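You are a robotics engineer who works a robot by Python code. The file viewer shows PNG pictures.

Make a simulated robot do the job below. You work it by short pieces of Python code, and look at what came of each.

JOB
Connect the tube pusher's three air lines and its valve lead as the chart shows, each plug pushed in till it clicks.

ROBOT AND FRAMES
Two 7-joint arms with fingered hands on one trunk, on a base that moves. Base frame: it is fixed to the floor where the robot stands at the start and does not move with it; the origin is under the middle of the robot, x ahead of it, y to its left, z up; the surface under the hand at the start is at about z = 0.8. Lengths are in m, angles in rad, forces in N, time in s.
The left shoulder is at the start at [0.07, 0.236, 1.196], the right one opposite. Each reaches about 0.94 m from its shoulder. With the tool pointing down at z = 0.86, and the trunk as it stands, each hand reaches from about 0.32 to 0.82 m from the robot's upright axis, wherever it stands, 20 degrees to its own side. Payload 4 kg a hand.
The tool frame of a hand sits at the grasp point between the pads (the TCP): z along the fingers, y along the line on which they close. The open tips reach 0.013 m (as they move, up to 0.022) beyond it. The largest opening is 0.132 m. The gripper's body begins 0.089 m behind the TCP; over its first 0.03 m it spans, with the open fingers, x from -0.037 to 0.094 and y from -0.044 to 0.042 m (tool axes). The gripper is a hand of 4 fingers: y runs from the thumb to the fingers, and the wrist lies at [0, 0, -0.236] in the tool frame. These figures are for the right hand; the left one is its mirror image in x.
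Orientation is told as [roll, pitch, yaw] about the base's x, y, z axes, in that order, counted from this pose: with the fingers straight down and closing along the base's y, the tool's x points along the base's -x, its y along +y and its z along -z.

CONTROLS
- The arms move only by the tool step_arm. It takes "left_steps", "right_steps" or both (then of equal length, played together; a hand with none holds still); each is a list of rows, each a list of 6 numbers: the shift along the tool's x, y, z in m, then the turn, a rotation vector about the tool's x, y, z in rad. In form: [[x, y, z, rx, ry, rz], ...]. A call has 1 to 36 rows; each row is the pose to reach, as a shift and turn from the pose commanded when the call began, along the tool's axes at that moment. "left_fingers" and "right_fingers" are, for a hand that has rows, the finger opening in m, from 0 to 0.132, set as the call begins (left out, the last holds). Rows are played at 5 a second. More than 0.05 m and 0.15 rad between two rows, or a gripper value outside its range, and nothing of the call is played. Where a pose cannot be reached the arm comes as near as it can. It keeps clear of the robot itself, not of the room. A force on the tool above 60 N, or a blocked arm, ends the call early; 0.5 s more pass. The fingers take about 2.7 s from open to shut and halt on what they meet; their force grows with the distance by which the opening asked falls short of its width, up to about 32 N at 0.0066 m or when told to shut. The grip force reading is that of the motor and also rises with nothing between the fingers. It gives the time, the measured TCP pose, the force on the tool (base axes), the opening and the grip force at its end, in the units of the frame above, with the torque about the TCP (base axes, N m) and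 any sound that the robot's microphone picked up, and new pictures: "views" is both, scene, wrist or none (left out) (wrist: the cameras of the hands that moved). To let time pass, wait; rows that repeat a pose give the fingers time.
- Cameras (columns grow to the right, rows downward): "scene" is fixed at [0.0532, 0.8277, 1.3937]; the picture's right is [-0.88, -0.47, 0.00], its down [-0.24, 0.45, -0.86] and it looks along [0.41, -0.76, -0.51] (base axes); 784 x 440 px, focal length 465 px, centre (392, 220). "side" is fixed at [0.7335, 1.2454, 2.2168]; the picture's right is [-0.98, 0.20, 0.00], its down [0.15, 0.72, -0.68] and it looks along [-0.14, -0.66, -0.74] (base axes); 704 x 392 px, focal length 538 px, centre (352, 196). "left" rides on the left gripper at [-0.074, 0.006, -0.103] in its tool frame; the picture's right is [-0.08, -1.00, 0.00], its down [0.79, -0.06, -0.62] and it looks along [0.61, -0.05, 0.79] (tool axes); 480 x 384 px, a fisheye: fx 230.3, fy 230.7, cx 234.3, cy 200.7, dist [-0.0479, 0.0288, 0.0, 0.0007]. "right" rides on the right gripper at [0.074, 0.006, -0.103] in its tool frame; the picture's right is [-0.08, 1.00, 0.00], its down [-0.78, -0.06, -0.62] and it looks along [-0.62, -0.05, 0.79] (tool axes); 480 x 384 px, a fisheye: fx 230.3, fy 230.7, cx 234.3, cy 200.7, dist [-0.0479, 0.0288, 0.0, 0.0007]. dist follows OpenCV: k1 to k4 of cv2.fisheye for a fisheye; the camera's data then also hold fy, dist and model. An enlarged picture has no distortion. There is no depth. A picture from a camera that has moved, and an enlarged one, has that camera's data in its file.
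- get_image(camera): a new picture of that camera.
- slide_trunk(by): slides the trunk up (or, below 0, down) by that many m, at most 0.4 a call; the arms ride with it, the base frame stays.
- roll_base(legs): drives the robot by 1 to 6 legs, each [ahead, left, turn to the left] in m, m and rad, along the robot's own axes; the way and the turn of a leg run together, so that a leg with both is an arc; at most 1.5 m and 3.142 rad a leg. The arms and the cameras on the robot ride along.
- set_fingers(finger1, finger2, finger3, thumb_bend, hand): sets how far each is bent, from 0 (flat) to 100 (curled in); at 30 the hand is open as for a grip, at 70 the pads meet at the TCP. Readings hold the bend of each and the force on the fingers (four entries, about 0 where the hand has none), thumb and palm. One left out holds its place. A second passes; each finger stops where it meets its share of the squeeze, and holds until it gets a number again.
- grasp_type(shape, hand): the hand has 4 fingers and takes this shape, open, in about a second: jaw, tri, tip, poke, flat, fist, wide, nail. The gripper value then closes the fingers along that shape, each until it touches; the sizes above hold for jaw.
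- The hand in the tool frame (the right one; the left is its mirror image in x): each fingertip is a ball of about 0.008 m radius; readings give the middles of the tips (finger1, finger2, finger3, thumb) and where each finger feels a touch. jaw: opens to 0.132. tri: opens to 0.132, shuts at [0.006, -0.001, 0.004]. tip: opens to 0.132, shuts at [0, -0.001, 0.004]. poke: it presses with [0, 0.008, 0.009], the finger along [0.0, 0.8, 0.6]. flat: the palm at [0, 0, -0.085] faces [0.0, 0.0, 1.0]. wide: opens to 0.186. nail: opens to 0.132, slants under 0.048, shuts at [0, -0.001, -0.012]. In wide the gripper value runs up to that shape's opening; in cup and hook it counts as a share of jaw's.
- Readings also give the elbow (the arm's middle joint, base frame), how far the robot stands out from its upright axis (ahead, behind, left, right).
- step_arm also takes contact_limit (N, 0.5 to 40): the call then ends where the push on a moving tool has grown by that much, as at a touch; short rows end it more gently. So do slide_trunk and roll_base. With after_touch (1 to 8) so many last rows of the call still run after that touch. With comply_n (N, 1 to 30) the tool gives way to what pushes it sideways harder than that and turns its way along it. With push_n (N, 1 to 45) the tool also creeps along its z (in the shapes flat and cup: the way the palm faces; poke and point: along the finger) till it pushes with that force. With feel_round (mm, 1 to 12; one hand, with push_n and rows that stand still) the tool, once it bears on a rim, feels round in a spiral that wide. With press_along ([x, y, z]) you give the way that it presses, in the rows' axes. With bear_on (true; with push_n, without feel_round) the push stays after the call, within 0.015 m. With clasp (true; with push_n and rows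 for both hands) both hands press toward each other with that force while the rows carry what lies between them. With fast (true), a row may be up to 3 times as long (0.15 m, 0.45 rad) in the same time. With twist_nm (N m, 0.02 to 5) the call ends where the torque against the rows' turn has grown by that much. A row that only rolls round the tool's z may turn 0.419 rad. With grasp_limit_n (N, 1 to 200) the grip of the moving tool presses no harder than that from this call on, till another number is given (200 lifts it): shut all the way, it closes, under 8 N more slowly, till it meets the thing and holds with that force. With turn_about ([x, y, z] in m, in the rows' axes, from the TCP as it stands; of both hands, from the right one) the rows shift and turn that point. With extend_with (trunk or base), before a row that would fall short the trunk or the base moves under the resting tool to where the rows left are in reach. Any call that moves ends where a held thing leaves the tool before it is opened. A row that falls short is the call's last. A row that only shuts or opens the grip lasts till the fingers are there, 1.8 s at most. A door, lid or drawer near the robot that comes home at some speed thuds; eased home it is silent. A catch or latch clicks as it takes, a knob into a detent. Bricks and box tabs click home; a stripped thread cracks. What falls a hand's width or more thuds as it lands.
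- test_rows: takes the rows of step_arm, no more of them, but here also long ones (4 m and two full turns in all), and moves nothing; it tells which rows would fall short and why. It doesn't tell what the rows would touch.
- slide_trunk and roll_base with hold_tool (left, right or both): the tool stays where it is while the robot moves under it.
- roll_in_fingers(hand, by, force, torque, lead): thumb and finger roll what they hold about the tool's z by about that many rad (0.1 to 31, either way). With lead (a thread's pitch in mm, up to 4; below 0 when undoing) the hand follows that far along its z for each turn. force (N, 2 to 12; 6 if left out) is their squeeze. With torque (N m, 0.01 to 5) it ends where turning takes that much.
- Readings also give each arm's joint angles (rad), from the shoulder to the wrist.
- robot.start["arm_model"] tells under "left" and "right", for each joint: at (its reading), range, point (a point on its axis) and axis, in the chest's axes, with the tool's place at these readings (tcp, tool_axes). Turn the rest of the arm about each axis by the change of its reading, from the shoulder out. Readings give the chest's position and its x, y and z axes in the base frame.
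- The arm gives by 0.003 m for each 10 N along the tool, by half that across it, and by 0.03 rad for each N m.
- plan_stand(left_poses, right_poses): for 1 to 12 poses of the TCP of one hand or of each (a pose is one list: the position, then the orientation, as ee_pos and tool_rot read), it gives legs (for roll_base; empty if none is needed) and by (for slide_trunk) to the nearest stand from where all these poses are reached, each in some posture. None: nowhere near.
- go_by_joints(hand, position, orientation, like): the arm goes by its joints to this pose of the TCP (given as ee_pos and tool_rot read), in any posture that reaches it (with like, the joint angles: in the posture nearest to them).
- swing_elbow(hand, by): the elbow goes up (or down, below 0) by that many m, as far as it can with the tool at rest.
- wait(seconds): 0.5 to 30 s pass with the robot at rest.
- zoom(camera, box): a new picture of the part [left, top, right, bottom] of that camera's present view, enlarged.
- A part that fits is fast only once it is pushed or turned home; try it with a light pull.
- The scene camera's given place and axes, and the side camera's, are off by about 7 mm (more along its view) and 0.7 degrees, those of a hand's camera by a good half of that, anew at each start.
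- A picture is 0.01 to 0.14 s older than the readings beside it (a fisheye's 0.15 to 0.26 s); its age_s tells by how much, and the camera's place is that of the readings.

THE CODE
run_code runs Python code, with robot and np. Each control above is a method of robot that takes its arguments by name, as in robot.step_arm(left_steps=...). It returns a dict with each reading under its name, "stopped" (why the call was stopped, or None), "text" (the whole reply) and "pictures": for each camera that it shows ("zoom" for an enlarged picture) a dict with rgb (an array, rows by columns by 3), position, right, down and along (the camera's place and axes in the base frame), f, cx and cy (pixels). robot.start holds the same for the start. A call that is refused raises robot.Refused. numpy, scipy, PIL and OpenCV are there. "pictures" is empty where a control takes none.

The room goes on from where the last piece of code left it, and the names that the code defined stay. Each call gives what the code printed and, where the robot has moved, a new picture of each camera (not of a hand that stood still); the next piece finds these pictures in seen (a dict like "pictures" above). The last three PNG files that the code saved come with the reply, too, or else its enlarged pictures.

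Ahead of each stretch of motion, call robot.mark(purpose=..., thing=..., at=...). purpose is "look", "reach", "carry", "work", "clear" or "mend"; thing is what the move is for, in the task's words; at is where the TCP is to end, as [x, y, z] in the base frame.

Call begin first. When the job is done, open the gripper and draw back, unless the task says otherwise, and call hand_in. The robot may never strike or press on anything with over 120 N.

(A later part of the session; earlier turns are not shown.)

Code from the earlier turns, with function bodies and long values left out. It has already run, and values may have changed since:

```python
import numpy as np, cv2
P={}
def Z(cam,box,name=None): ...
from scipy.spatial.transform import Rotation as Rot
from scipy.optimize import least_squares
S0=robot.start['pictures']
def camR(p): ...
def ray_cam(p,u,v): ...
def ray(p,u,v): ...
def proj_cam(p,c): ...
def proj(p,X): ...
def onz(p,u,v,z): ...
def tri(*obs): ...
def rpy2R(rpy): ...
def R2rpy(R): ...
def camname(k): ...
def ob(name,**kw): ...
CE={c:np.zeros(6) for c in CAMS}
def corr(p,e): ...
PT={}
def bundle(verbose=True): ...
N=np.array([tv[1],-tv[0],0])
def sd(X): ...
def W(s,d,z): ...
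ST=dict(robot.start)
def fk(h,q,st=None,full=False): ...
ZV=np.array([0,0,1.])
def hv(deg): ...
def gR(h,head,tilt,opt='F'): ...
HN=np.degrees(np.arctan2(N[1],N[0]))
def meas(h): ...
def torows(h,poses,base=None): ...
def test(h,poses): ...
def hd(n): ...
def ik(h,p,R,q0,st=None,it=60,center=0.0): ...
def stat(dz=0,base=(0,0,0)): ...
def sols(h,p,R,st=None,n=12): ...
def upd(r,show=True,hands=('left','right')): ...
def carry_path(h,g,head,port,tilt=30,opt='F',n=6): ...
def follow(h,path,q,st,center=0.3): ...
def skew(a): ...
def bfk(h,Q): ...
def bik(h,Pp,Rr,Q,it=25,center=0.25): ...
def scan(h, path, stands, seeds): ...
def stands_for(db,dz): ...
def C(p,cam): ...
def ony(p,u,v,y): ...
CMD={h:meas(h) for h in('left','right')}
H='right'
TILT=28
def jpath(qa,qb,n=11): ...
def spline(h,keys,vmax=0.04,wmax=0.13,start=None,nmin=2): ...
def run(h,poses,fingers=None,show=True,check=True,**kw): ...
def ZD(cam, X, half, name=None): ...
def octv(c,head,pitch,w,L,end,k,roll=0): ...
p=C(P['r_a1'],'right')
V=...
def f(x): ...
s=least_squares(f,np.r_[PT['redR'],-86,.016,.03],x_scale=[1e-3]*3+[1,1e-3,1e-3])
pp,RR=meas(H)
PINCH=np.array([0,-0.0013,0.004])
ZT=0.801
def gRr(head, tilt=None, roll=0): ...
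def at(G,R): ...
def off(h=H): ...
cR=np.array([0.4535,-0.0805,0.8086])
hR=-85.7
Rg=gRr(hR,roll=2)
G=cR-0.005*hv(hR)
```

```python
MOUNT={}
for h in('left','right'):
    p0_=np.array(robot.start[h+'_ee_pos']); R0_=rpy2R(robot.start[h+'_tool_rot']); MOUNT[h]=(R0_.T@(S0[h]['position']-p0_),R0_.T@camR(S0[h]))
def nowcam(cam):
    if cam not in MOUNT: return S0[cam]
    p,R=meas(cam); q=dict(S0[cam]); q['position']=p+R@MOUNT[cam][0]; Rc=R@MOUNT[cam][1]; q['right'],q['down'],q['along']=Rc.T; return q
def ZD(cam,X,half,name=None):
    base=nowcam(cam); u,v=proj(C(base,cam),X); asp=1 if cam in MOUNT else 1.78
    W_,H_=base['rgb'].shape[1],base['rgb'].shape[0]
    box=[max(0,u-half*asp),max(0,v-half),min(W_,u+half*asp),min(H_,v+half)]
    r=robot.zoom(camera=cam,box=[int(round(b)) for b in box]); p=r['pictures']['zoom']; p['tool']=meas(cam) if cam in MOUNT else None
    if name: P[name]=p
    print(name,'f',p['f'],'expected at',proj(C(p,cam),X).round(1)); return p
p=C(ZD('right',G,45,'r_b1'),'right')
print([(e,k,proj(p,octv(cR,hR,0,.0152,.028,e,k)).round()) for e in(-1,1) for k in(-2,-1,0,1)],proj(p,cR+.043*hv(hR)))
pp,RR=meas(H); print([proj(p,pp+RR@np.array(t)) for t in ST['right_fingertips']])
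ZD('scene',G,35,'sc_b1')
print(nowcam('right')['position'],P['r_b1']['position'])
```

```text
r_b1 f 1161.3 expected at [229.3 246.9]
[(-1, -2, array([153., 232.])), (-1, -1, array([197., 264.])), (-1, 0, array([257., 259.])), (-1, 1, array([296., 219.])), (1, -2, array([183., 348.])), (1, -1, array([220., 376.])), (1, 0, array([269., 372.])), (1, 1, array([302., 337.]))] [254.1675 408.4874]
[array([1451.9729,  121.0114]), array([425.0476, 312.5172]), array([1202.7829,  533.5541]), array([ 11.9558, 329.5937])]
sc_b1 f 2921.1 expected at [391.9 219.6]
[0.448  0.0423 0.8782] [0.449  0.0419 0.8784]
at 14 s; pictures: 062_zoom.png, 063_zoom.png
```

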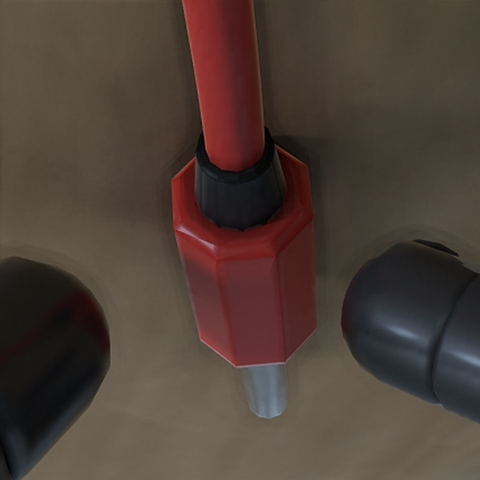

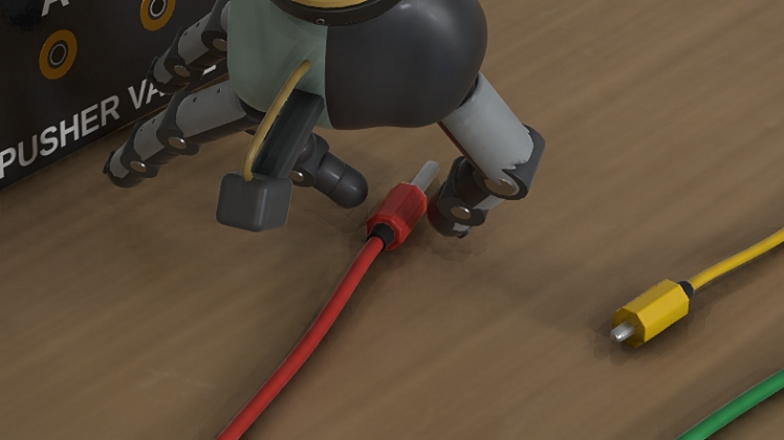

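```python
def left_of(head): return np.cross(ZV,hv(head))
G=G+0.0018*left_of(hR)
r=run(H,[at(G+[0,0,z],Rg) for z in(.004,.001,-.001,-.003,-.005)],contact_limit=2.5)
pp,RR=meas(H); print('tip z',[(pp+RR@np.array(t)).round(4) for t in ST['right_fingertips']])
print(r['text'])
```

```text
t 15.7 stopped: stopped in row 3 (right hand): the force on the tool changed by as much as was asked; the commanded pose now lies on the row's line, as far along as the tool got
right pos [0.4542, -0.0725, 0.8159] sd [-0.0983 -0.1369  0.8159] rot [0.037, -0.49, -1.513] F [-0.1, 0.8, 0.5] M [-0.03, 0.02, -0.05] open 0.0301 grip 0.0
   q [0.635, 0.859, -1.314, 1.468, -1.171, -0.972, 2.009] ff [0.1, 0.0, 0.0, 0.0, 0.7, 0.0]
   tips [[0.0231, 0.1009, -0.0098], [0.0004, 0.0215, 0.0054], [-0.0239, 0.1005, -0.0098], [0.0001, -0.0244, 0.0037]] ["right joints allow a turn about the tool's z of: [4.363, -5.585]", "stopped in row 3 (right hand): the force on the tool changed by as much as was asked; the commanded pose now lies on the row's line, as far along as the tool got"]
   err [-1.7519  0.9183  8.325 ] [-0.0018  0.0021  0.0001]
tip z [array([ 0.553, -0.04 ,  0.817]), array([ 0.476 , -0.0731,  0.8117]), array([ 0.555 , -0.0814,  0.8391]), array([ 0.4301, -0.076 ,  0.8118])]
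time: 15.7
left_ee_pos: [0.5008, 0.5137, 1.3574]
left_tool_rot: [0.001, 0.0, -0.002]
left_wrist_force: [-0.2, 0.4, 0.2]
left_moment: [-0.01, -0.02, 0.01]
left_opening: 0.1316
left_finger_force: 0.1
left_shape: tip
left_bend: [1.0, 30.0, 1.0, 30.0]
left_finger forces: [0.1, 0.0, 0.0, 0.1, 0.1, 0.0]
left_fingertips: [[-0.0231, 0.1022, -0.0115], [0.0, 0.0744, 0.0051], [0.0227, 0.1024, -0.013], [-0.0007, -0.0759, 0.004]]
left_joint angles: [2.388, 0.567, -1.908, 1.936, -1.461, 0.675, -1.854]
left_elbow: [0.3317, 0.7552, 1.6631]
right_ee_pos: [0.4542, -0.0725, 0.8159]
right_tool_rot: [0.037, -0.49, -1.513]
right_wrist_force: [-0.1, 0.8, 0.5]
right_moment: [-0.03, 0.02, -0.05]
right_opening: 0.0301
right_finger_force: 0.0
right_shape: tip
right_bend: [2.0, 61.0, 2.0, 61.0]
right_finger forces: [0.1, 0.0, 0.0, 0.0, 0.7, 0.0]
right_fingertips: [[0.0231, 0.1009, -0.0098], [0.0004, 0.0215, 0.0054], [-0.0239, 0.1005, -0.0098], [0.0001, -0.0244, 0.0037]]
right_touch: [-, -, -, [0.0062, -0.0274, 0.0141]]
right_joint angles: [0.635, 0.859, -1.314, 1.468, -1.171, -0.972, 2.009]
right_elbow: [0.2655, -0.1206, 1.2459]
right joints allow a turn about the tool's z of: [4.363, -5.585]
trunk travel left (down, up): [-0.923, 0.017]
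robot x, y, heading: [0.0433, 0.3646, -0.005]
stands out: [0.561, 0.288, 0.47, 0.556]
chest position: [0.0447, 0.3585, 1.4429]
chest axes: [[1.0, -0.0012, -0.003], [0.0012, 1.0, 0.0006], [0.003, -0.0006, 1.0]]
stopped in row 3 (right hand): the force on the tool changed by as much as was asked; the commanded pose now lies on the row's line, as far along as the tool got
at 16 s; pictures: scene, right, side
```

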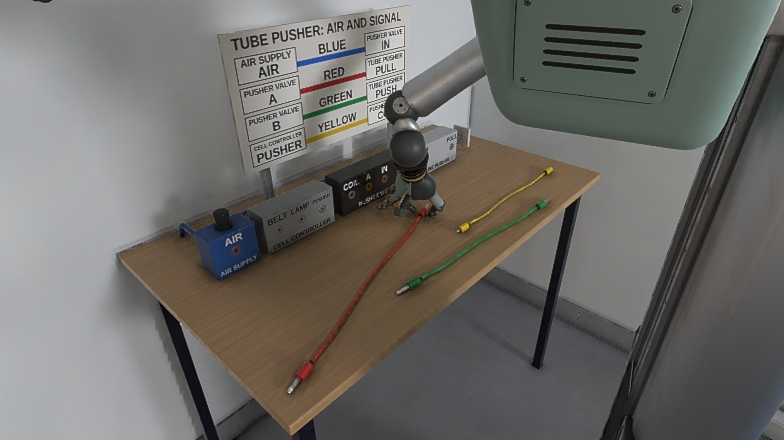

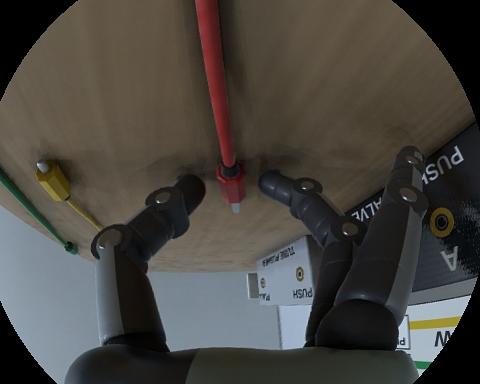

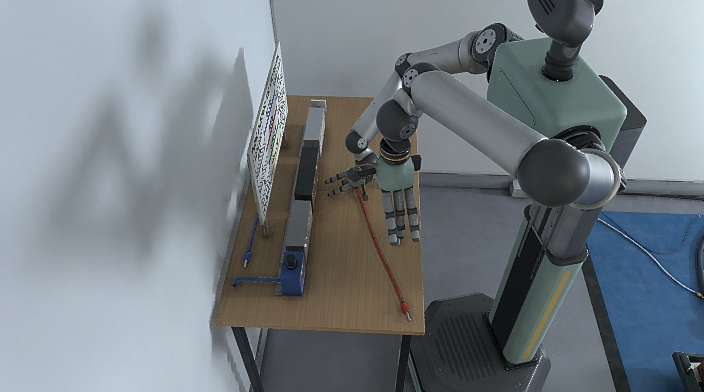

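```python
ZT=0.800
p,R=CMD[H]
r=run(H,[(p+[0,0,-.0008],R)]*3,fingers=0.0); print(r.get('right_touch'),r['right_bend'])
ZD('right',G,45,'r_c1'); ZD('scene',G,35,'sc_c1')
```

```text
t 17.8 stopped: None
right pos [0.4559, -0.0734, 0.8168] sd [-0.0987 -0.135   0.8168] rot [0.041, -0.493, -1.515] F [0.9, -1.3, 3.0] M [-0.01, 0.01, 0.02] open 0.0122 grip 32.6
   q [0.635, 0.859, -1.314, 1.466, -1.168, -0.974, 2.007] ff [0.1, 23.6, 0.1, 0.1, 25.9, 0.0]
   tips [[0.023, 0.0868, 0.0002], [0.0003, 0.0093, 0.0045], [-0.0234, 0.087, 0.0], [0.0003, -0.0123, 0.0018]] ["right joints allow a turn about the tool's z of: [4.363, -5.585]"]
   err [ 1.7 -0.9  1.7] [-0.0028 -0.0037 -0.0001]
[None, [0.0015, 0.0071, 0.0061], None, [0.0008, -0.008, 0.0039]] [18.0, 69.0, 18.0, 66.0]
r_c1 f 1169.4 expected at [244.2 243.3]
sc_c1 f 2914.7 expected at [390.7 218.7]
at 18 s; pictures: scene, right, side, 069_zoom.png, 070_zoom.png
```

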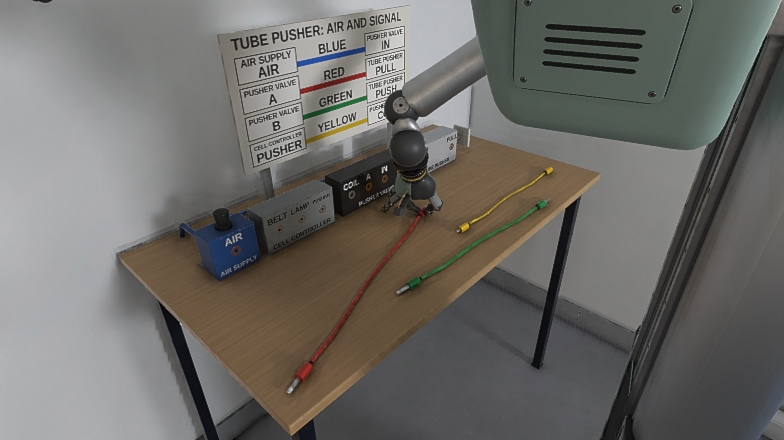

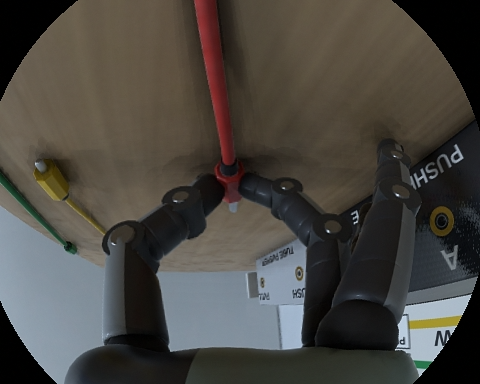

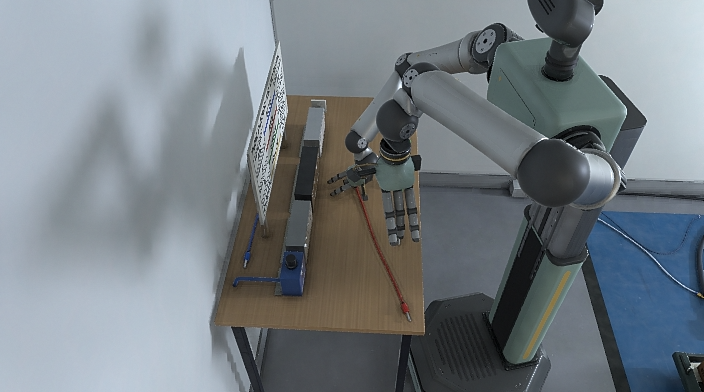

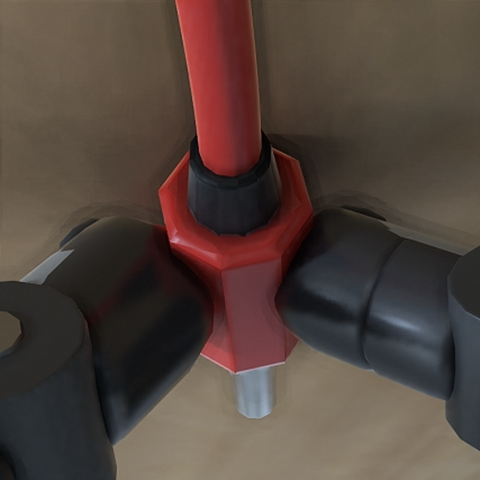

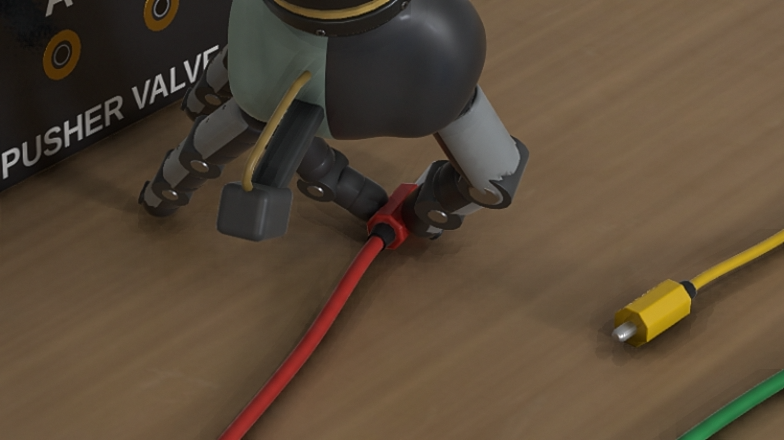

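```python
r=upd(robot.set_fingers(finger1=0,finger3=0,hand='right'),hands=(H,)); print(r['right_fingertips'],r['right_bend'],r.get('right_touch'),r['right_shape'])
ZD('right',G,45,'r_c2')
```

```text
t 18.8 stopped: None
right pos [0.4558, -0.0733, 0.8168] sd [-0.0986 -0.1351  0.8168] rot [0.041, -0.493, -1.517] F [1.0, -2.5, 3.3] M [0.0, 0.0, 0.0] open 0.1039 grip 24.5
   q [0.635, 0.859, -1.314, 1.466, -1.166, -0.974, 2.007] ff [0.0, 23.6, 0.1, 0.0, 25.6, 0.0]
[[0.0229, 0.1029, -0.0118], [0.0003, 0.0093, 0.0045], [-0.0229, 0.1033, -0.0127], [0.0003, -0.0123, 0.0018]] [0.0, 69.0, 0.0, 66.0] [None, [0.0018, 0.0072, 0.0061], None, [0.0005, -0.0069, 0.0044]] fingers
r_c2 f 1172.7 expected at [245.2 237.7]
at 19 s; pictures: scene, right, side, 073_zoom.png
```

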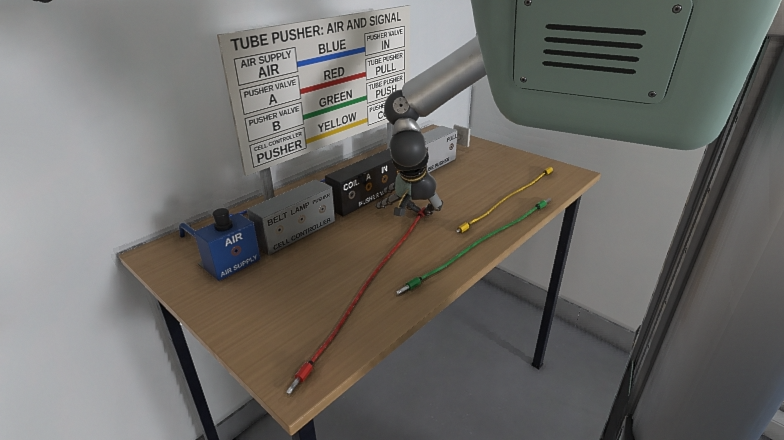

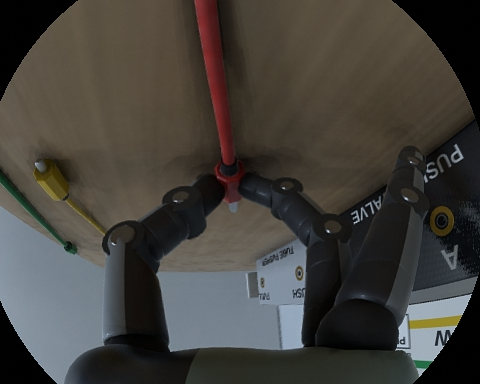

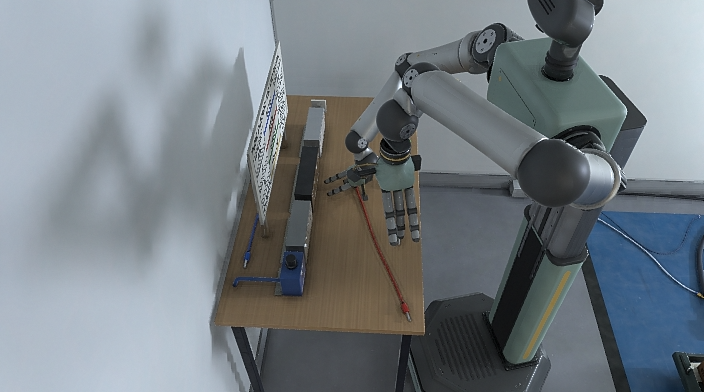

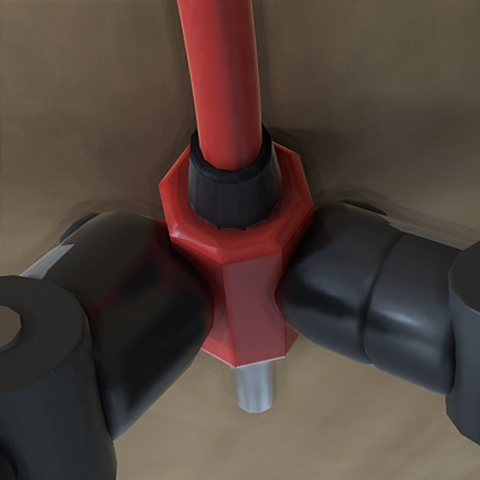

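```python
def camray_tool(p,u,v,h=H):
    # ray of a hand-camera pixel in the tool frame (mount error included)
    e=CE[h]; o=MOUNT[h][0]+MOUNT[h][1]@e[:3]; return o,MOUNT[h][1]@Rot.from_rotvec(e[3:]).apply(ray_cam(p,u,v))
def tool2px(p,X,h=H):
    e=CE[h]; o=MOUNT[h][0]+MOUNT[h][1]@e[:3]; return proj_cam(p,Rot.from_rotvec(e[3:]).inv().apply(MOUNT[h][1].T@(X-o)))
pp,RR=meas(H)
tipT=RR.T@(np.array([.4535,-.0805,.808])+.043*hv(hR)-pp); axT=RR.T@hv(hR)
print(tipT,axT,tool2px(P['r_c2'],tipT))
o,d=camray_tool(P['r_c2'],255,396); tipT=o+d*((tipT-o)@d); print('tip from picture',tipT,'world',pp+RR@tipT)
o,d=camray_tool(P['r_c2'],236,181); rear=tipT-.057*axT; rear2=o+d*((rear-o)@d); ax2=(tipT-rear2)/np.linalg.norm(tipT-rear2); print('axis from picture',ax2,RR@ax2)
def port_pose(port,gap,roll,tipT,axT,tilt=None):
    R=gRr(HN,tilt,roll); a=R@axT; v=np.cross(a,N); R=Rot.from_rotvec(v/np.linalg.norm(v)*np.arcsin(np.linalg.norm(v))).as_matrix()@R
    return (port-gap*N-R@tipT,R)
ROLL=6
end=port_pose(PT['PULL'],.025,ROLL,tipT,axT)
p,R=CMD[H]
keys=[(p+[0,0,.025],R),at(W(-.22,-.14,.865),gRr(-62,roll=4)),at(W(-.37,-.12,.86),gRr(-25,roll=6)),end]
path=spline(H,keys,vmax=.025,wmax=.1); print(len(path))
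robot.mark(purpose='carry',thing='red air line plug to TUBE PUSHER PULL',at=[float(x) for x in end[0]])
r=run(H,path); print(r.get('right_touch'))
PBOX=[187,143,277,233]
def ZP(name=None,box=None):
    p=robot.zoom(camera='right',box=box or PBOX)['pictures']['zoom']; p['tool']=meas(H)
    if name: P[name]=p
    return p
p=ZP('r_d1',[187,165,277,255]); print(tool2px(p,tipT),proj(C(p,'right'),PT['PULL']))
ZD('scene',PT['PULL']-.03*N,35,'sc_d1')
```

```text
[-0.0399 -0.0031  0.0313] [-0.8807  0.0018  0.4736] [254.7489 396.5518]
tip from picture [-0.0399 -0.003   0.0314] world [ 0.4568 -0.1233  0.8079]
axis from picture [-0.8891 -0.0356  0.4564] [ 0.0369 -0.9992  0.0178]
18
t 21.6 stopped: stopped in row 13 (right hand): the held thing left the tool; the commanded pose is now the measured one
right pos [0.405, -0.2617, 0.8657] sd [-0.2937 -0.136   0.8657] rot [0.097, -0.477, -0.828] F [0.3, 0.2, -0.2] M [0.01, 0.03, 0.01] open 0.097 grip 0.0
   q [0.48, 1.489, -1.517, 1.642, -0.131, -0.428, 0.763] ff [0.1, 0.0, 0.0, 0.0, 0.0, 0.0]
   tips [[0.0225, 0.1025, -0.0112], [0.0002, 0.0029, 0.0015], [-0.023, 0.1027, -0.0106], [-0.0004, -0.0071, -0.0008]] ["right joints allow a turn about the tool's z of: [2.269, -3.665]", 'stopped in row 13 (right hand): the held thing left the tool; the commanded pose is now the measured one']
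   err [-32.7748 121.6231   6.2583] [-0.0091  0.0219 -0.521 ]
None
[249.3691 233.439 ] [178.6777 418.5005]
sc_d1 f 2921.1 expected at [390.9 222. ]
at 22 s; pictures: scene, right, side, 077_zoom.png, 078_zoom.png
```

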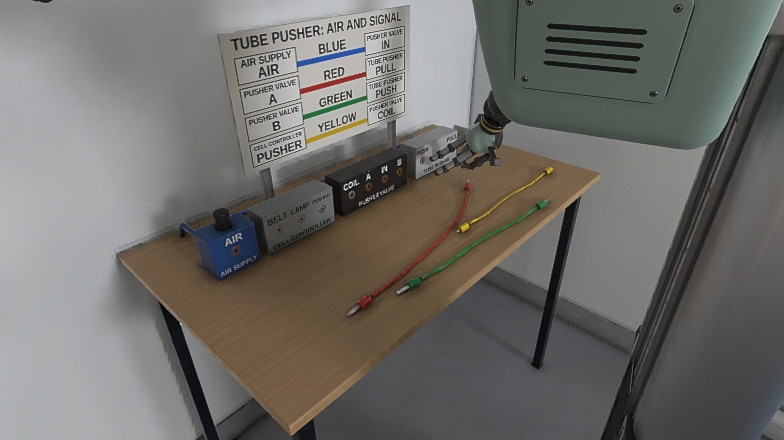

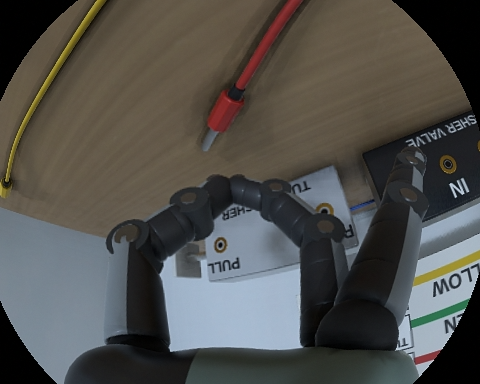

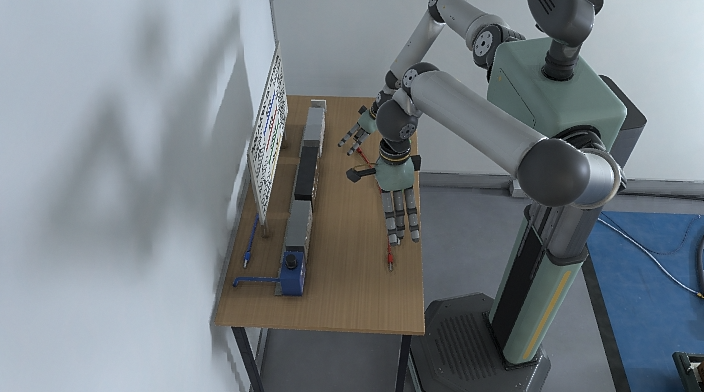

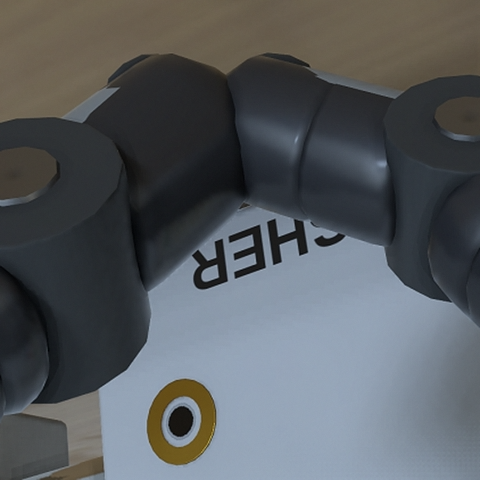

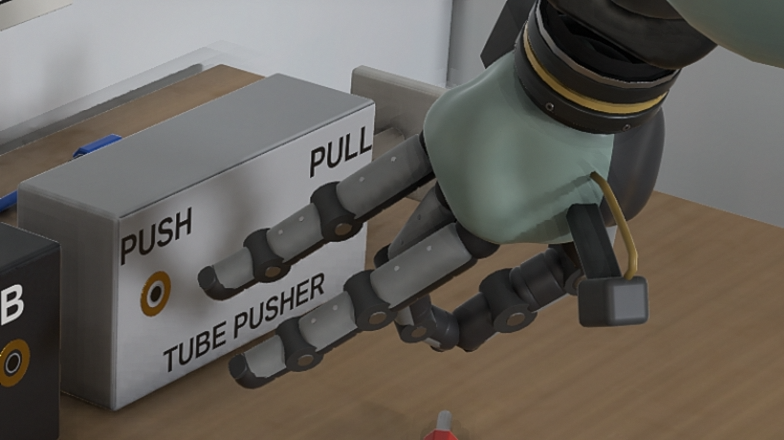

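```python
def onx_tool(p,u,v,x):
    o,d=camray_tool(p,u,v); return o+d*(x-o[0])/d[0]
fe=S0['right']
for nm,uv,x in[('thumb IP',(180,196),.0125),('thumb MCP',(121,234),.0125),('DIP',(287,186),.0105),('PIP',(333,226),.0105),('spare DIP',(413,157),.0335),('spare PIP',(407,194),.0335)]: print(nm,onx_tool(fe,*uv,x))
for nm,uv,x in[('open30 thumb IP',(163,197),.0125),('thumb MCP',(108,238),.0125),('DIP',(307,185),.0105),('PIP',(349,229),.0105)]: print(nm,onx_tool(fe,*uv,x))
g=onz(C(seen['right'],'right'),226,110,.808); print(g,sd(g))
ZD('right',g,45,'r_e1'); ZD('scene',g,35,'sc_e1')
p=ZD('right',PT['PULL'],25,'r_e2')
```

```text
thumb IP [ 0.0125 -0.0233 -0.0197]
thumb MCP [ 0.0125 -0.0451 -0.0434]
DIP [ 0.0105  0.0262 -0.0141]
PIP [ 0.0105  0.0398 -0.0426]
spare DIP [ 0.0335  0.0834 -0.0284]
spare PIP [ 0.0335  0.0593 -0.0544]
open30 thumb IP [ 0.0125 -0.0318 -0.0196]
thumb MCP [ 0.0125 -0.051  -0.0457]
DIP [ 0.0105  0.0361 -0.0141]
PIP [ 0.0105  0.0461 -0.0451]
[ 0.4038 -0.2572  0.808 ] [-0.2897 -0.1382  0.808 ]
r_e1 f 979.5 expected at [245.  258.3]
sc_e1 f 2921.1 expected at [391.1 220.8]
r_e2 f 1790.6 expected at [244.9 229.7]
at 22 s; pictures: 080_zoom.png, 081_zoom.png, 082_zoom.png
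```

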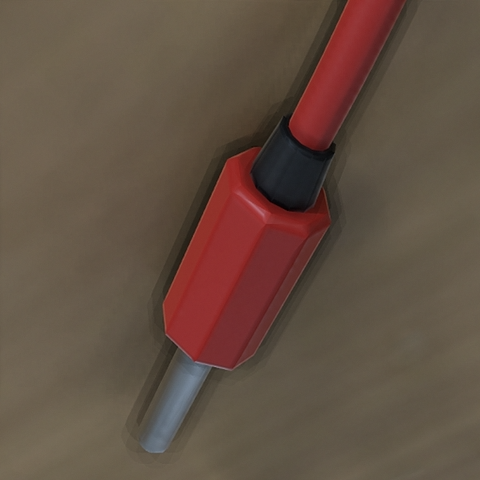

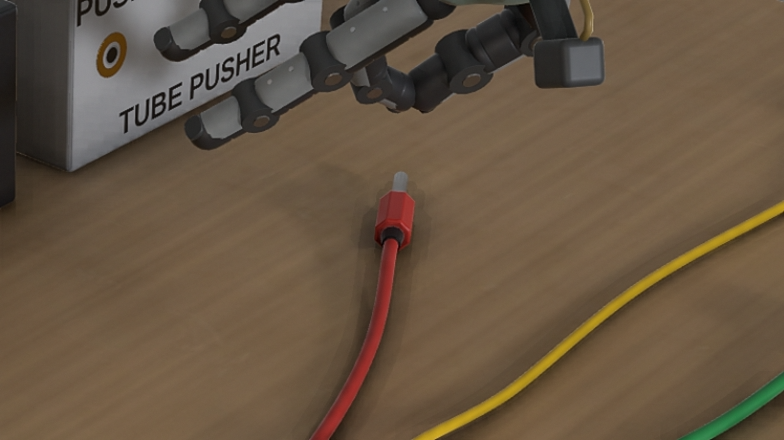

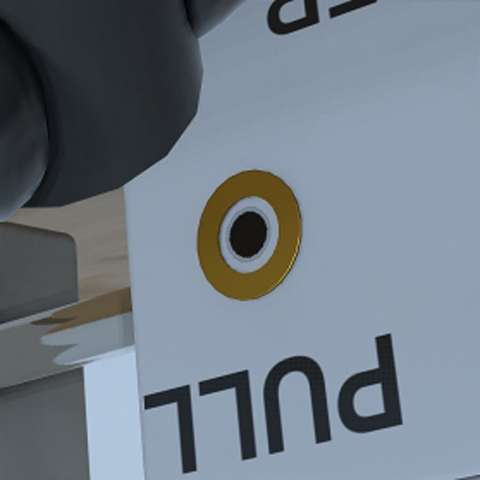

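```python
ob('PULL',r_e2=(249,234.5)); bundle(False)
ZC=0.8086
def plug_from(p,cam,rear_uv,tip_uv,Ltip=0.043):
    # rear_uv: middle of the boot's rear end; tip_uv: middle of the pin's end
    q=C(p,cam); a=onz(q,*rear_uv,ZC); b=onz(q,*tip_uv,ZC); v=b-a; L=np.linalg.norm(v); v/=L
    return b-Ltip*v,np.degrees(np.arctan2(v[1],v[0])),L
print(plug_from(P['r_a1'],'right',(222,62),(246,390)),plug_from(P['r_b1'],'right',(234,150),(267,402)))
c1=plug_from(P['r_e1'],'right',(313,128),(154,443)); c2=plug_from(P['sc_e1'],'scene',(391,242),(401,176)); print(c1,c2)
p=C(P['r_e1'],'right')
for roll in(0,10,20,-10): print(roll,[proj(p,octv(c1[0],c1[1],0,.0157,.028,1,k,np.radians(roll))).round() for k in(-3,-2,-1,0,1)])
cR,hR=c1[0],c1[1]
robot.mark(purpose='mend',thing='red air line plug that slipped out',at=[float(x) for x in cR])
r=upd(robot.grasp_type(shape='nail',hand='right'),hands=(H,)); print(r['right_fingertips'],r['right_bend'])
Rg=gRr(hR,roll=2); G=cR-0.005*hv(hR)
r=run(H,spline(H,[at(G+[0,0,.022],Rg)],vmax=.01,wmax=.05),fingers=0.026); print(r['right_bend'])
ZP('r_f1',[160,130,300,270]); ZD('scene',G+[0,0,.02],35,'sc_f1'); ZD('side',G+[0,0,.03],28,'sd_f1')
```

```text
(array([ 0.4534, -0.0796,  0.8086]), np.float64(-85.70071510249896), np.float64(0.06678411880589935)) (array([ 0.4553, -0.0783,  0.8086]), np.float64(-85.576288961932), np.float64(0.06378023375783484))
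(array([ 0.404 , -0.2576,  0.8086]), np.float64(-73.4129725111643), np.float64(0.06602726521326621)) (array([ 0.4026, -0.2574,  0.8086]), np.float64(-73.7580859294502), np.float64(0.06346271814559695))
0 [array([162., 304.]), array([165., 336.]), array([195., 365.]), array([234., 374.]), array([258., 357.])]
10 [array([160., 310.]), array([170., 343.]), array([204., 369.]), array([242., 372.]), array([259., 351.])]
20 [array([159., 317.]), array([176., 350.]), array([213., 372.]), array([248., 369.]), array([260., 344.])]
-10 [array([165., 299.]), array([161., 328.]), array([187., 360.]), array([226., 374.]), array([255., 363.])]
t 22.5 stopped: None
right pos [0.4048, -0.2616, 0.8654] sd [-0.2937 -0.1362  0.8654] rot [0.096, -0.476, -0.831] F [0.5, -1.0, 0.1] M [0.0, -0.02, 0.01] open 0.1309 grip 0.0
   q [0.48, 1.489, -1.517, 1.642, -0.133, -0.428, 0.764] ff [0.0, 0.1, 0.0, 0.1, 0.0, 0.0]
[[0.0225, 0.1025, -0.0112], [-0.0002, 0.0678, 0.007], [-0.023, 0.1027, -0.0106], [-0.0001, -0.068, 0.0065]] [1.0, 34.0, 1.0, 32.0]
t 25.2 stopped: None
right pos [0.404, -0.2512, 0.8358] sd [-0.2838 -0.1396  0.8358] rot [0.041, -0.489, -1.3] F [-0.4, 0.0, -0.3] M [0.0, 0.0, -0.02] open 0.0276 grip 0.0
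   q [0.513, 1.293, -1.396, 1.546, -0.552, -0.698, 1.342] ff [0.0, 0.0, 0.0, 0.0, 0.1, 0.0]
   tips [[0.0228, 0.0997, -0.0105], [-0.0005, 0.0203, -0.0114], [-0.0227, 0.0999, -0.0101], [-0.0006, -0.0241, -0.0126]] ["right joints allow a turn about the tool's z of: [1.745, -4.712]"]
   err [ 0.8406 -0.5057  1.625 ] [-0.0003 -0.0014  0.0005]
[2.0, 68.0, 2.0, 50.0]
sc_f1 f 2914.7 expected at [391.2 220.4]
sd_f1 f 3769.5 expected at [353.1 192.7]
at 25 s; pictures: scene, right, side, 086_zoom.png, 087_zoom.png, 088_zoom.png
```

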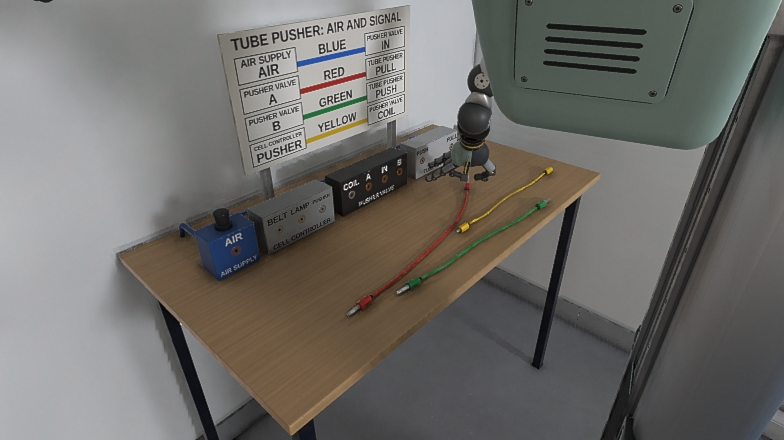

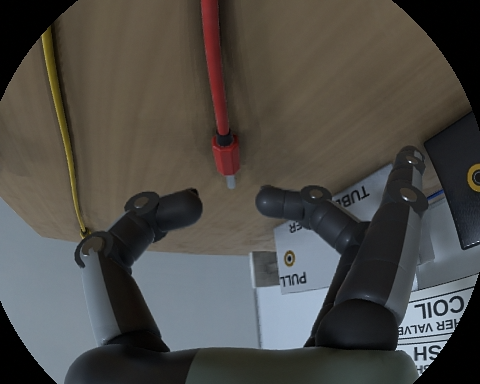

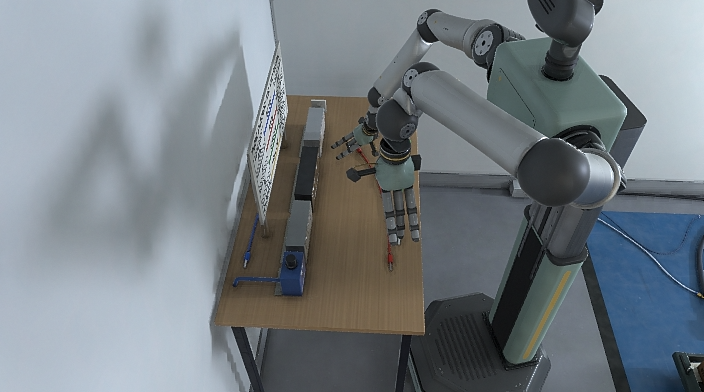

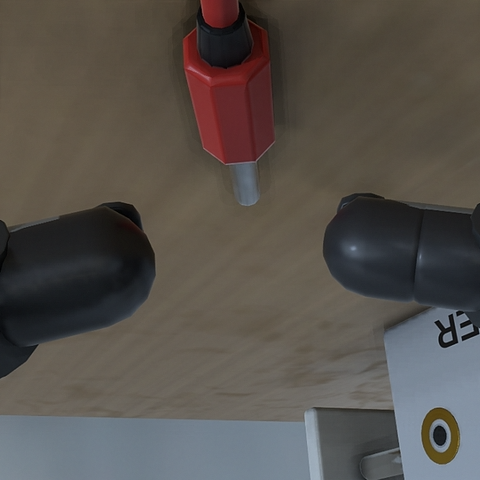

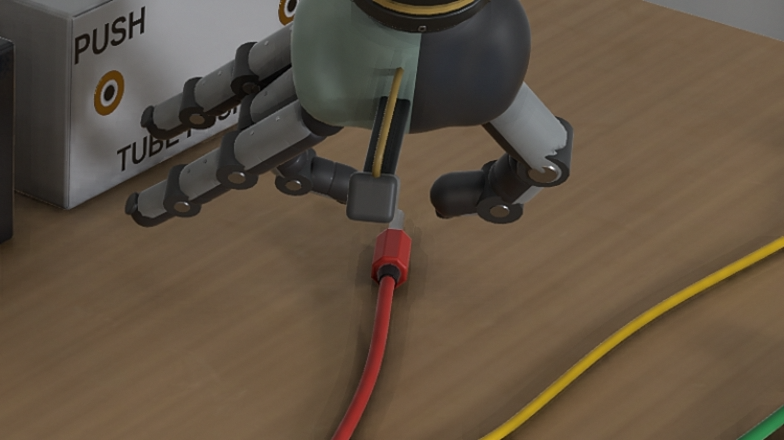

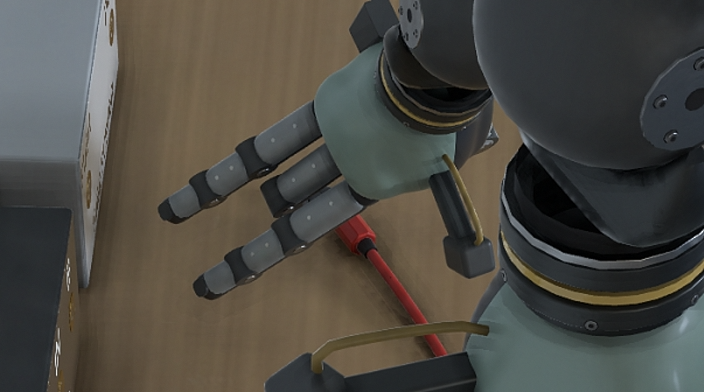

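```python
c1=plug_from(P['r_f1'],'right',(222,14),(248,196)); print(c1)
upd(robot.grasp_type(shape='tip',hand='right'),False)
Rg=gRr(hR,roll=0); G=cR-0.005*hv(hR)
r=run(H,spline(H,[at(G+[0,0,.014],Rg)],vmax=.002,wmax=.05),fingers=0.022); print(r['right_bend'])
p=ZP('r_g1'); ZD('scene',G+[0,0,.01],30,'sc_g1')
print('pinch px',tool2px(p,PINCH),'plug px',proj(C(p,'right'),G),[tool2px(p,np.array(t)) for t in ST['right_fingertips']][1::2])
```

```text
(array([ 0.4034, -0.2544,  0.8086]), np.float64(-73.7819279707421), np.float64(0.06361900321064377))
t 27.6 stopped: None
right pos [0.402, -0.2506, 0.8262] sd [-0.2838 -0.1417  0.8262] rot [-0.002, -0.492, -1.276] F [0.0, 0.2, 0.4] M [0.0, 0.0, 0.02] open 0.068 grip 0.1
   q [0.518, 1.258, -1.395, 1.504, -0.592, -0.703, 1.339] ff [0.0, 0.0, 0.1, 0.1, 0.1, 0.0]
   tips [[0.023, 0.0997, -0.0099], [0.0002, 0.0337, 0.0054], [-0.0233, 0.0999, -0.0099], [0.0, -0.0476, 0.0039]] ["right joints allow a turn about the tool's z of: [1.745, -4.712]"]
   err [-1.2783  0.0589  0.0682] [-0.0037  0.0007  0.0044]
[3.0, 54.0, 3.0, 45.0]
sc_g1 f 3407.9 expected at [392.5 223. ]
pinch px [235.7784 234.2208] plug px [233.4282 124.5808] [array([558.9769, 205.4055]), array([-182.6197,  260.5777])]
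at 28 s; pictures: scene, right, side, 093_zoom.png, 094_zoom.png
```

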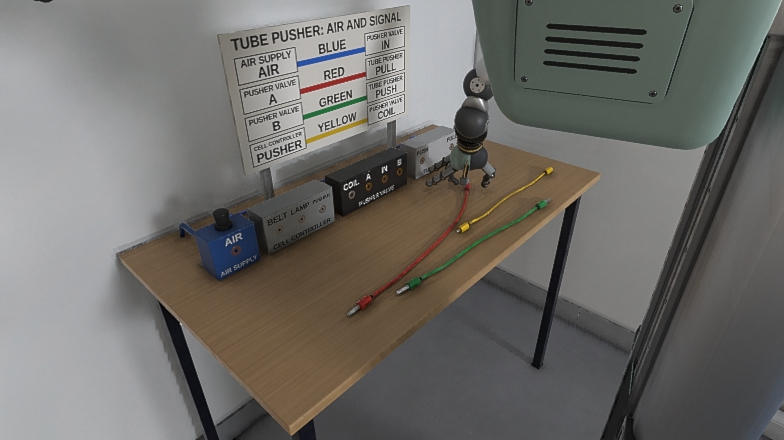

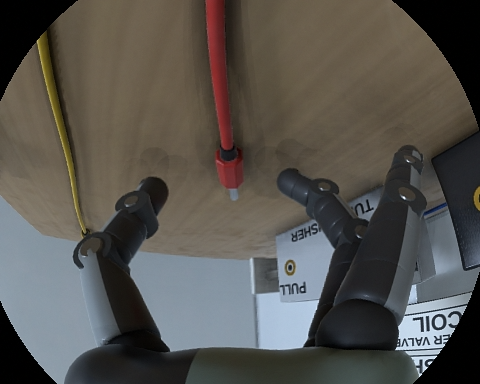

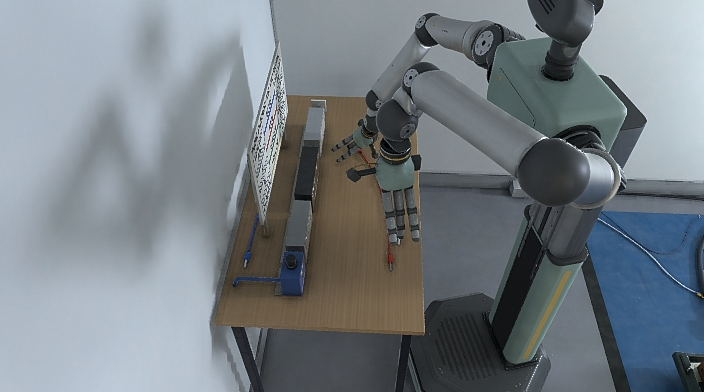

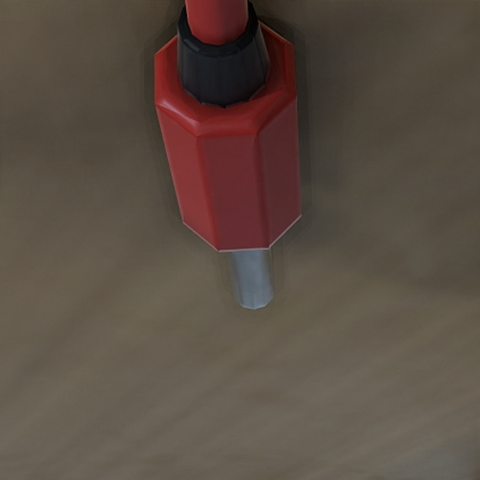

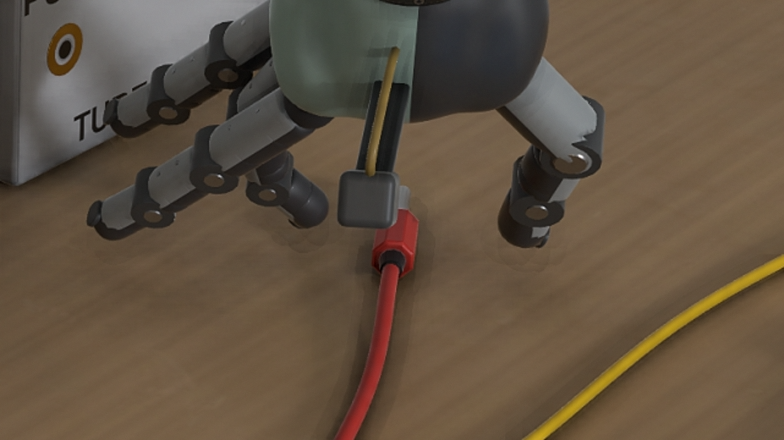

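```python
VV={'r_g1':[(183,222),(217,250),(270,248),(301,215)],'r_e1':[(166,334),(194,361),(231,369),(254,351)],'r_f1':[(203,148),(224,165),(256,161),(275,140)]}
def fitfront(VV,head,x0,w=None,z=None):
    def f(x):
        o=[]
        for k,uvs in VV.items():
            p=C(P[k],'right')
            o+=[proj(p,octv(x[:3],head,0,x[3],0,1,kk,x[4]))-uv for kk,uv in zip((-2,-1,0,1),uvs) if uv is not None]
        return np.r_[np.ravel(o),0 if w is None else (x[3]-w)/1e-5,0 if z is None else (x[2]-z)/1e-4]
    s=least_squares(f,np.r_[x0,.016,0],x_scale=[1e-3]*4+[.1]); return s.x,s.fun.round(1)
print(fitfront(VV,hR,cR))
for k in VV: print(k,fitfront({k:VV[k]},hR,cR,z=0.808)[0])
print(fitfront({'r_a1':[(191,295),(222,312),(261,310),(286,287)],'r_b1':[(200,338),(236,366),(286,362),(316,328)]},-85.7,PT['redR']))
```

```text
(array([ 0.4079, -0.2716,  0.8071,  0.0151,  0.0114]), array([ 1.8,  0.8,  3.6,  1.3,  0.1, -0.1,  2. , -0.6, -2.4, -3.8, -0.9, -2.9, -0.6, -2.9, -1.2, -0.6, -0.7,  2.6,  0.7,  1.8, -1.1,  2.6, -0.7,  3. ,  0. ,
        0. ]))
r_g1 [ 0.4073 -0.2698  0.808   0.015  -0.0023]
r_e1 [ 0.4077 -0.2712  0.808   0.0149  0.0313]
r_f1 [ 0.4074 -0.2691  0.808   0.0151  0.0139]
(array([ 0.4559, -0.0946,  0.8073,  0.0151,  0.0074]), array([ 9. , -1.1,  6.6,  1.4,  7. ,  0.4,  8. , -0.3, -6.2,  0.8, -5.8,  0.4, -6.9, -0.2, -5.6, -0.4,  0. ,  0. ]))
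at 28 s; pictures: none, as the robot has not moved
```

```python
ZC=0.8073; WS=0.015
FR=np.array([0.4078,-0.2710,ZC]); hR=-73.6
G=FR-0.019*hv(hR); G[2]=0.808
Rg=gRr(hR,roll=0); o_=off(); o_[2]=0
r=run(H,[at(G-o_*.5+[0,0,z],Rg) for z in(.012,.010,.008,.006,.004,.002,0,-.002,-.004)],contact_limit=6); print(r.get('right_touch'),r['right_bend'])
pp,RR=meas(H); print('tip z',[(pp+RR@np.array(t)).round(4) for t in ST['right_fingertips']])
p=ZP('r_h1'); ZD('scene',G,30,'sc_h1')
```

```text
t 30.4 stopped: stopped in row 8 (right hand): the force on the tool changed by as much as was asked; the commanded pose now lies on the row's line, as far along as the tool got
right pos [0.404, -0.2493, 0.8147] sd [-0.282  -0.1401  0.8147] rot [-0.004, -0.492, -1.276] F [1.0, -0.8, 2.0] M [0.0, 0.05, -0.01] open 0.0219 grip 0.0
   q [0.51, 1.23, -1.398, 1.466, -0.571, -0.696, 1.323] ff [0.1, 0.1, 0.1, 0.0, 1.3, 0.0]
   tips [[0.0232, 0.1033, -0.0134], [-0.0004, 0.0176, 0.0046], [-0.0226, 0.1027, -0.0129], [0.0005, -0.0209, 0.0031]] ["right joints allow a turn about the tool's z of: [6.283, -4.712]", "stopped in row 8 (right hand): the force on the tool changed by as much as was asked; the commanded pose now lies on the row's line, as far along as the tool got"]
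   err [0.2084 1.334  7.1682] [-0.0042  0.0024  0.0067]
[None, None, None, [0.0058, -0.0235, 0.0154]] [1.0, 64.0, 1.0, 63.0]
tip z [array([ 0.4952, -0.1938,  0.8152]), array([ 0.4216, -0.2466,  0.8108]), array([ 0.5064, -0.2329,  0.8364]), array([ 0.3843, -0.2563,  0.8118])]
sc_h1 f 3405.0 expected at [394.2 219.6]
at 30 s; pictures: scene, right, side, 098_zoom.png, 099_zoom.png
```

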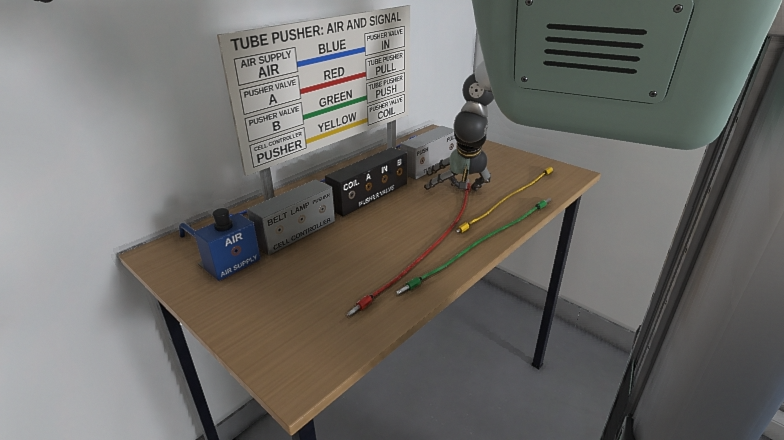

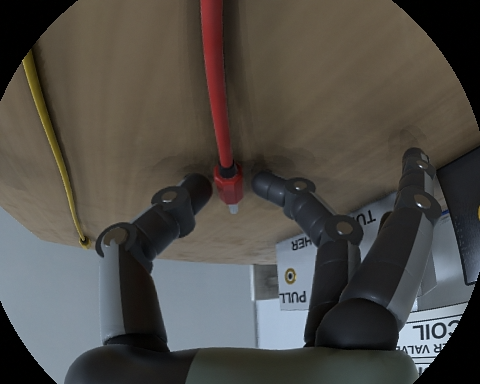

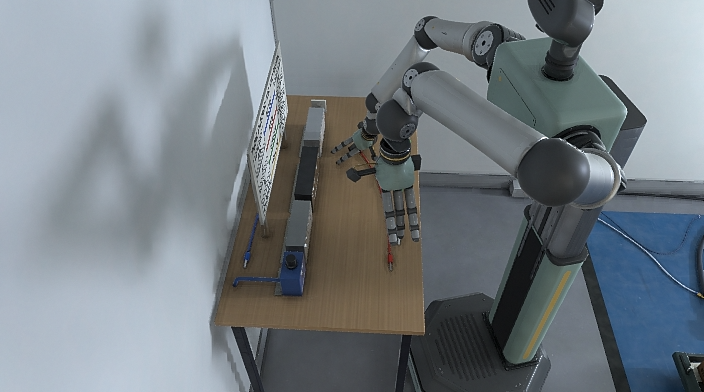

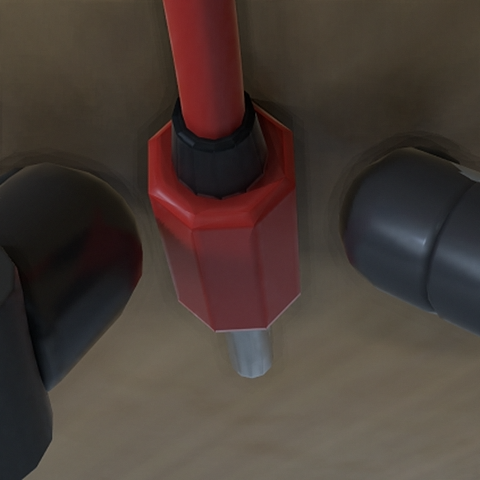

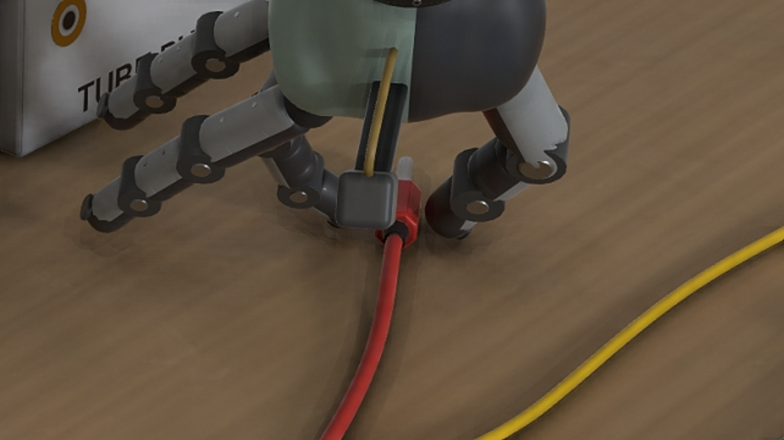

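```python
p,R=CMD[H]
r=run(H,[(p+[0,0,-.0017]-.0008*left_of(hR),R)]); print(r.get('right_touch'))
r=upd(robot.set_fingers(finger1=0,finger2=78,finger3=0,thumb_bend=78,hand='right'),hands=(H,)); print(r['right_fingertips'],r['right_bend'],r.get('right_touch'),r['right_shape'])
pp,RR=meas(H); print('tip z',[(pp+RR@np.array(t)).round(4) for t in ST['right_fingertips']])
p=ZP('r_h2'); ZD('scene',G,30,'sc_h2')
```

```text
t 30.8 stopped: None
right pos [0.4037, -0.2496, 0.8144] sd [-0.2824 -0.1403  0.8144] rot [-0.004, -0.494, -1.276] F [0.2, 0.4, 6.2] M [-0.04, 0.16, -0.01] open 0.0222 grip 0.1
   q [0.508, 1.23, -1.398, 1.464, -0.569, -0.696, 1.323] ff [0.0, 0.0, 0.0, 0.0, 5.7, 0.0]
   tips [[0.0232, 0.1033, -0.0134], [-0.0004, 0.0176, 0.0046], [-0.0226, 0.1027, -0.0129], [0.0, -0.0203, 0.0029]] ["right joints allow a turn about the tool's z of: [6.283, -4.712]"]
   err [ 0.4675 -0.0741  1.4   ] [-0.0019 -0.0006 -0.    ]
[None, None, None, [0.0056, -0.0235, 0.0138]]
t 31.7 stopped: None
right pos [0.4022, -0.251, 0.8171] sd [-0.2841 -0.1414  0.8171] rot [-0.005, -0.493, -1.278] F [-2.2, 0.6, 7.8] M [-0.03, 0.1, -0.01] open 0.1063 grip 13.9
   q [0.508, 1.23, -1.396, 1.464, -0.572, -0.698, 1.323] ff [0.0, 11.6, 0.1, 0.0, 16.6, 0.0]
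[[0.023, 0.1036, -0.0128], [-0.0001, 0.0098, 0.0019], [-0.0226, 0.1027, -0.0129], [0.0006, -0.0136, 0.0041]] [0.0, 70.0, 0.0, 68.0] [None, [0.0008, 0.0044, 0.0027], None, [0.0034, -0.0107, 0.009]] fingers
tip z [array([ 0.4939, -0.1961,  0.817 ]), array([ 0.4119, -0.2491,  0.8154]), array([ 0.5046, -0.2348,  0.8387]), array([ 0.3896, -0.2563,  0.8133])]
sc_h2 f 3405.0 expected at [394.2 219.6]
at 32 s; pictures: scene, right, side, 104_zoom.png, 105_zoom.png
```

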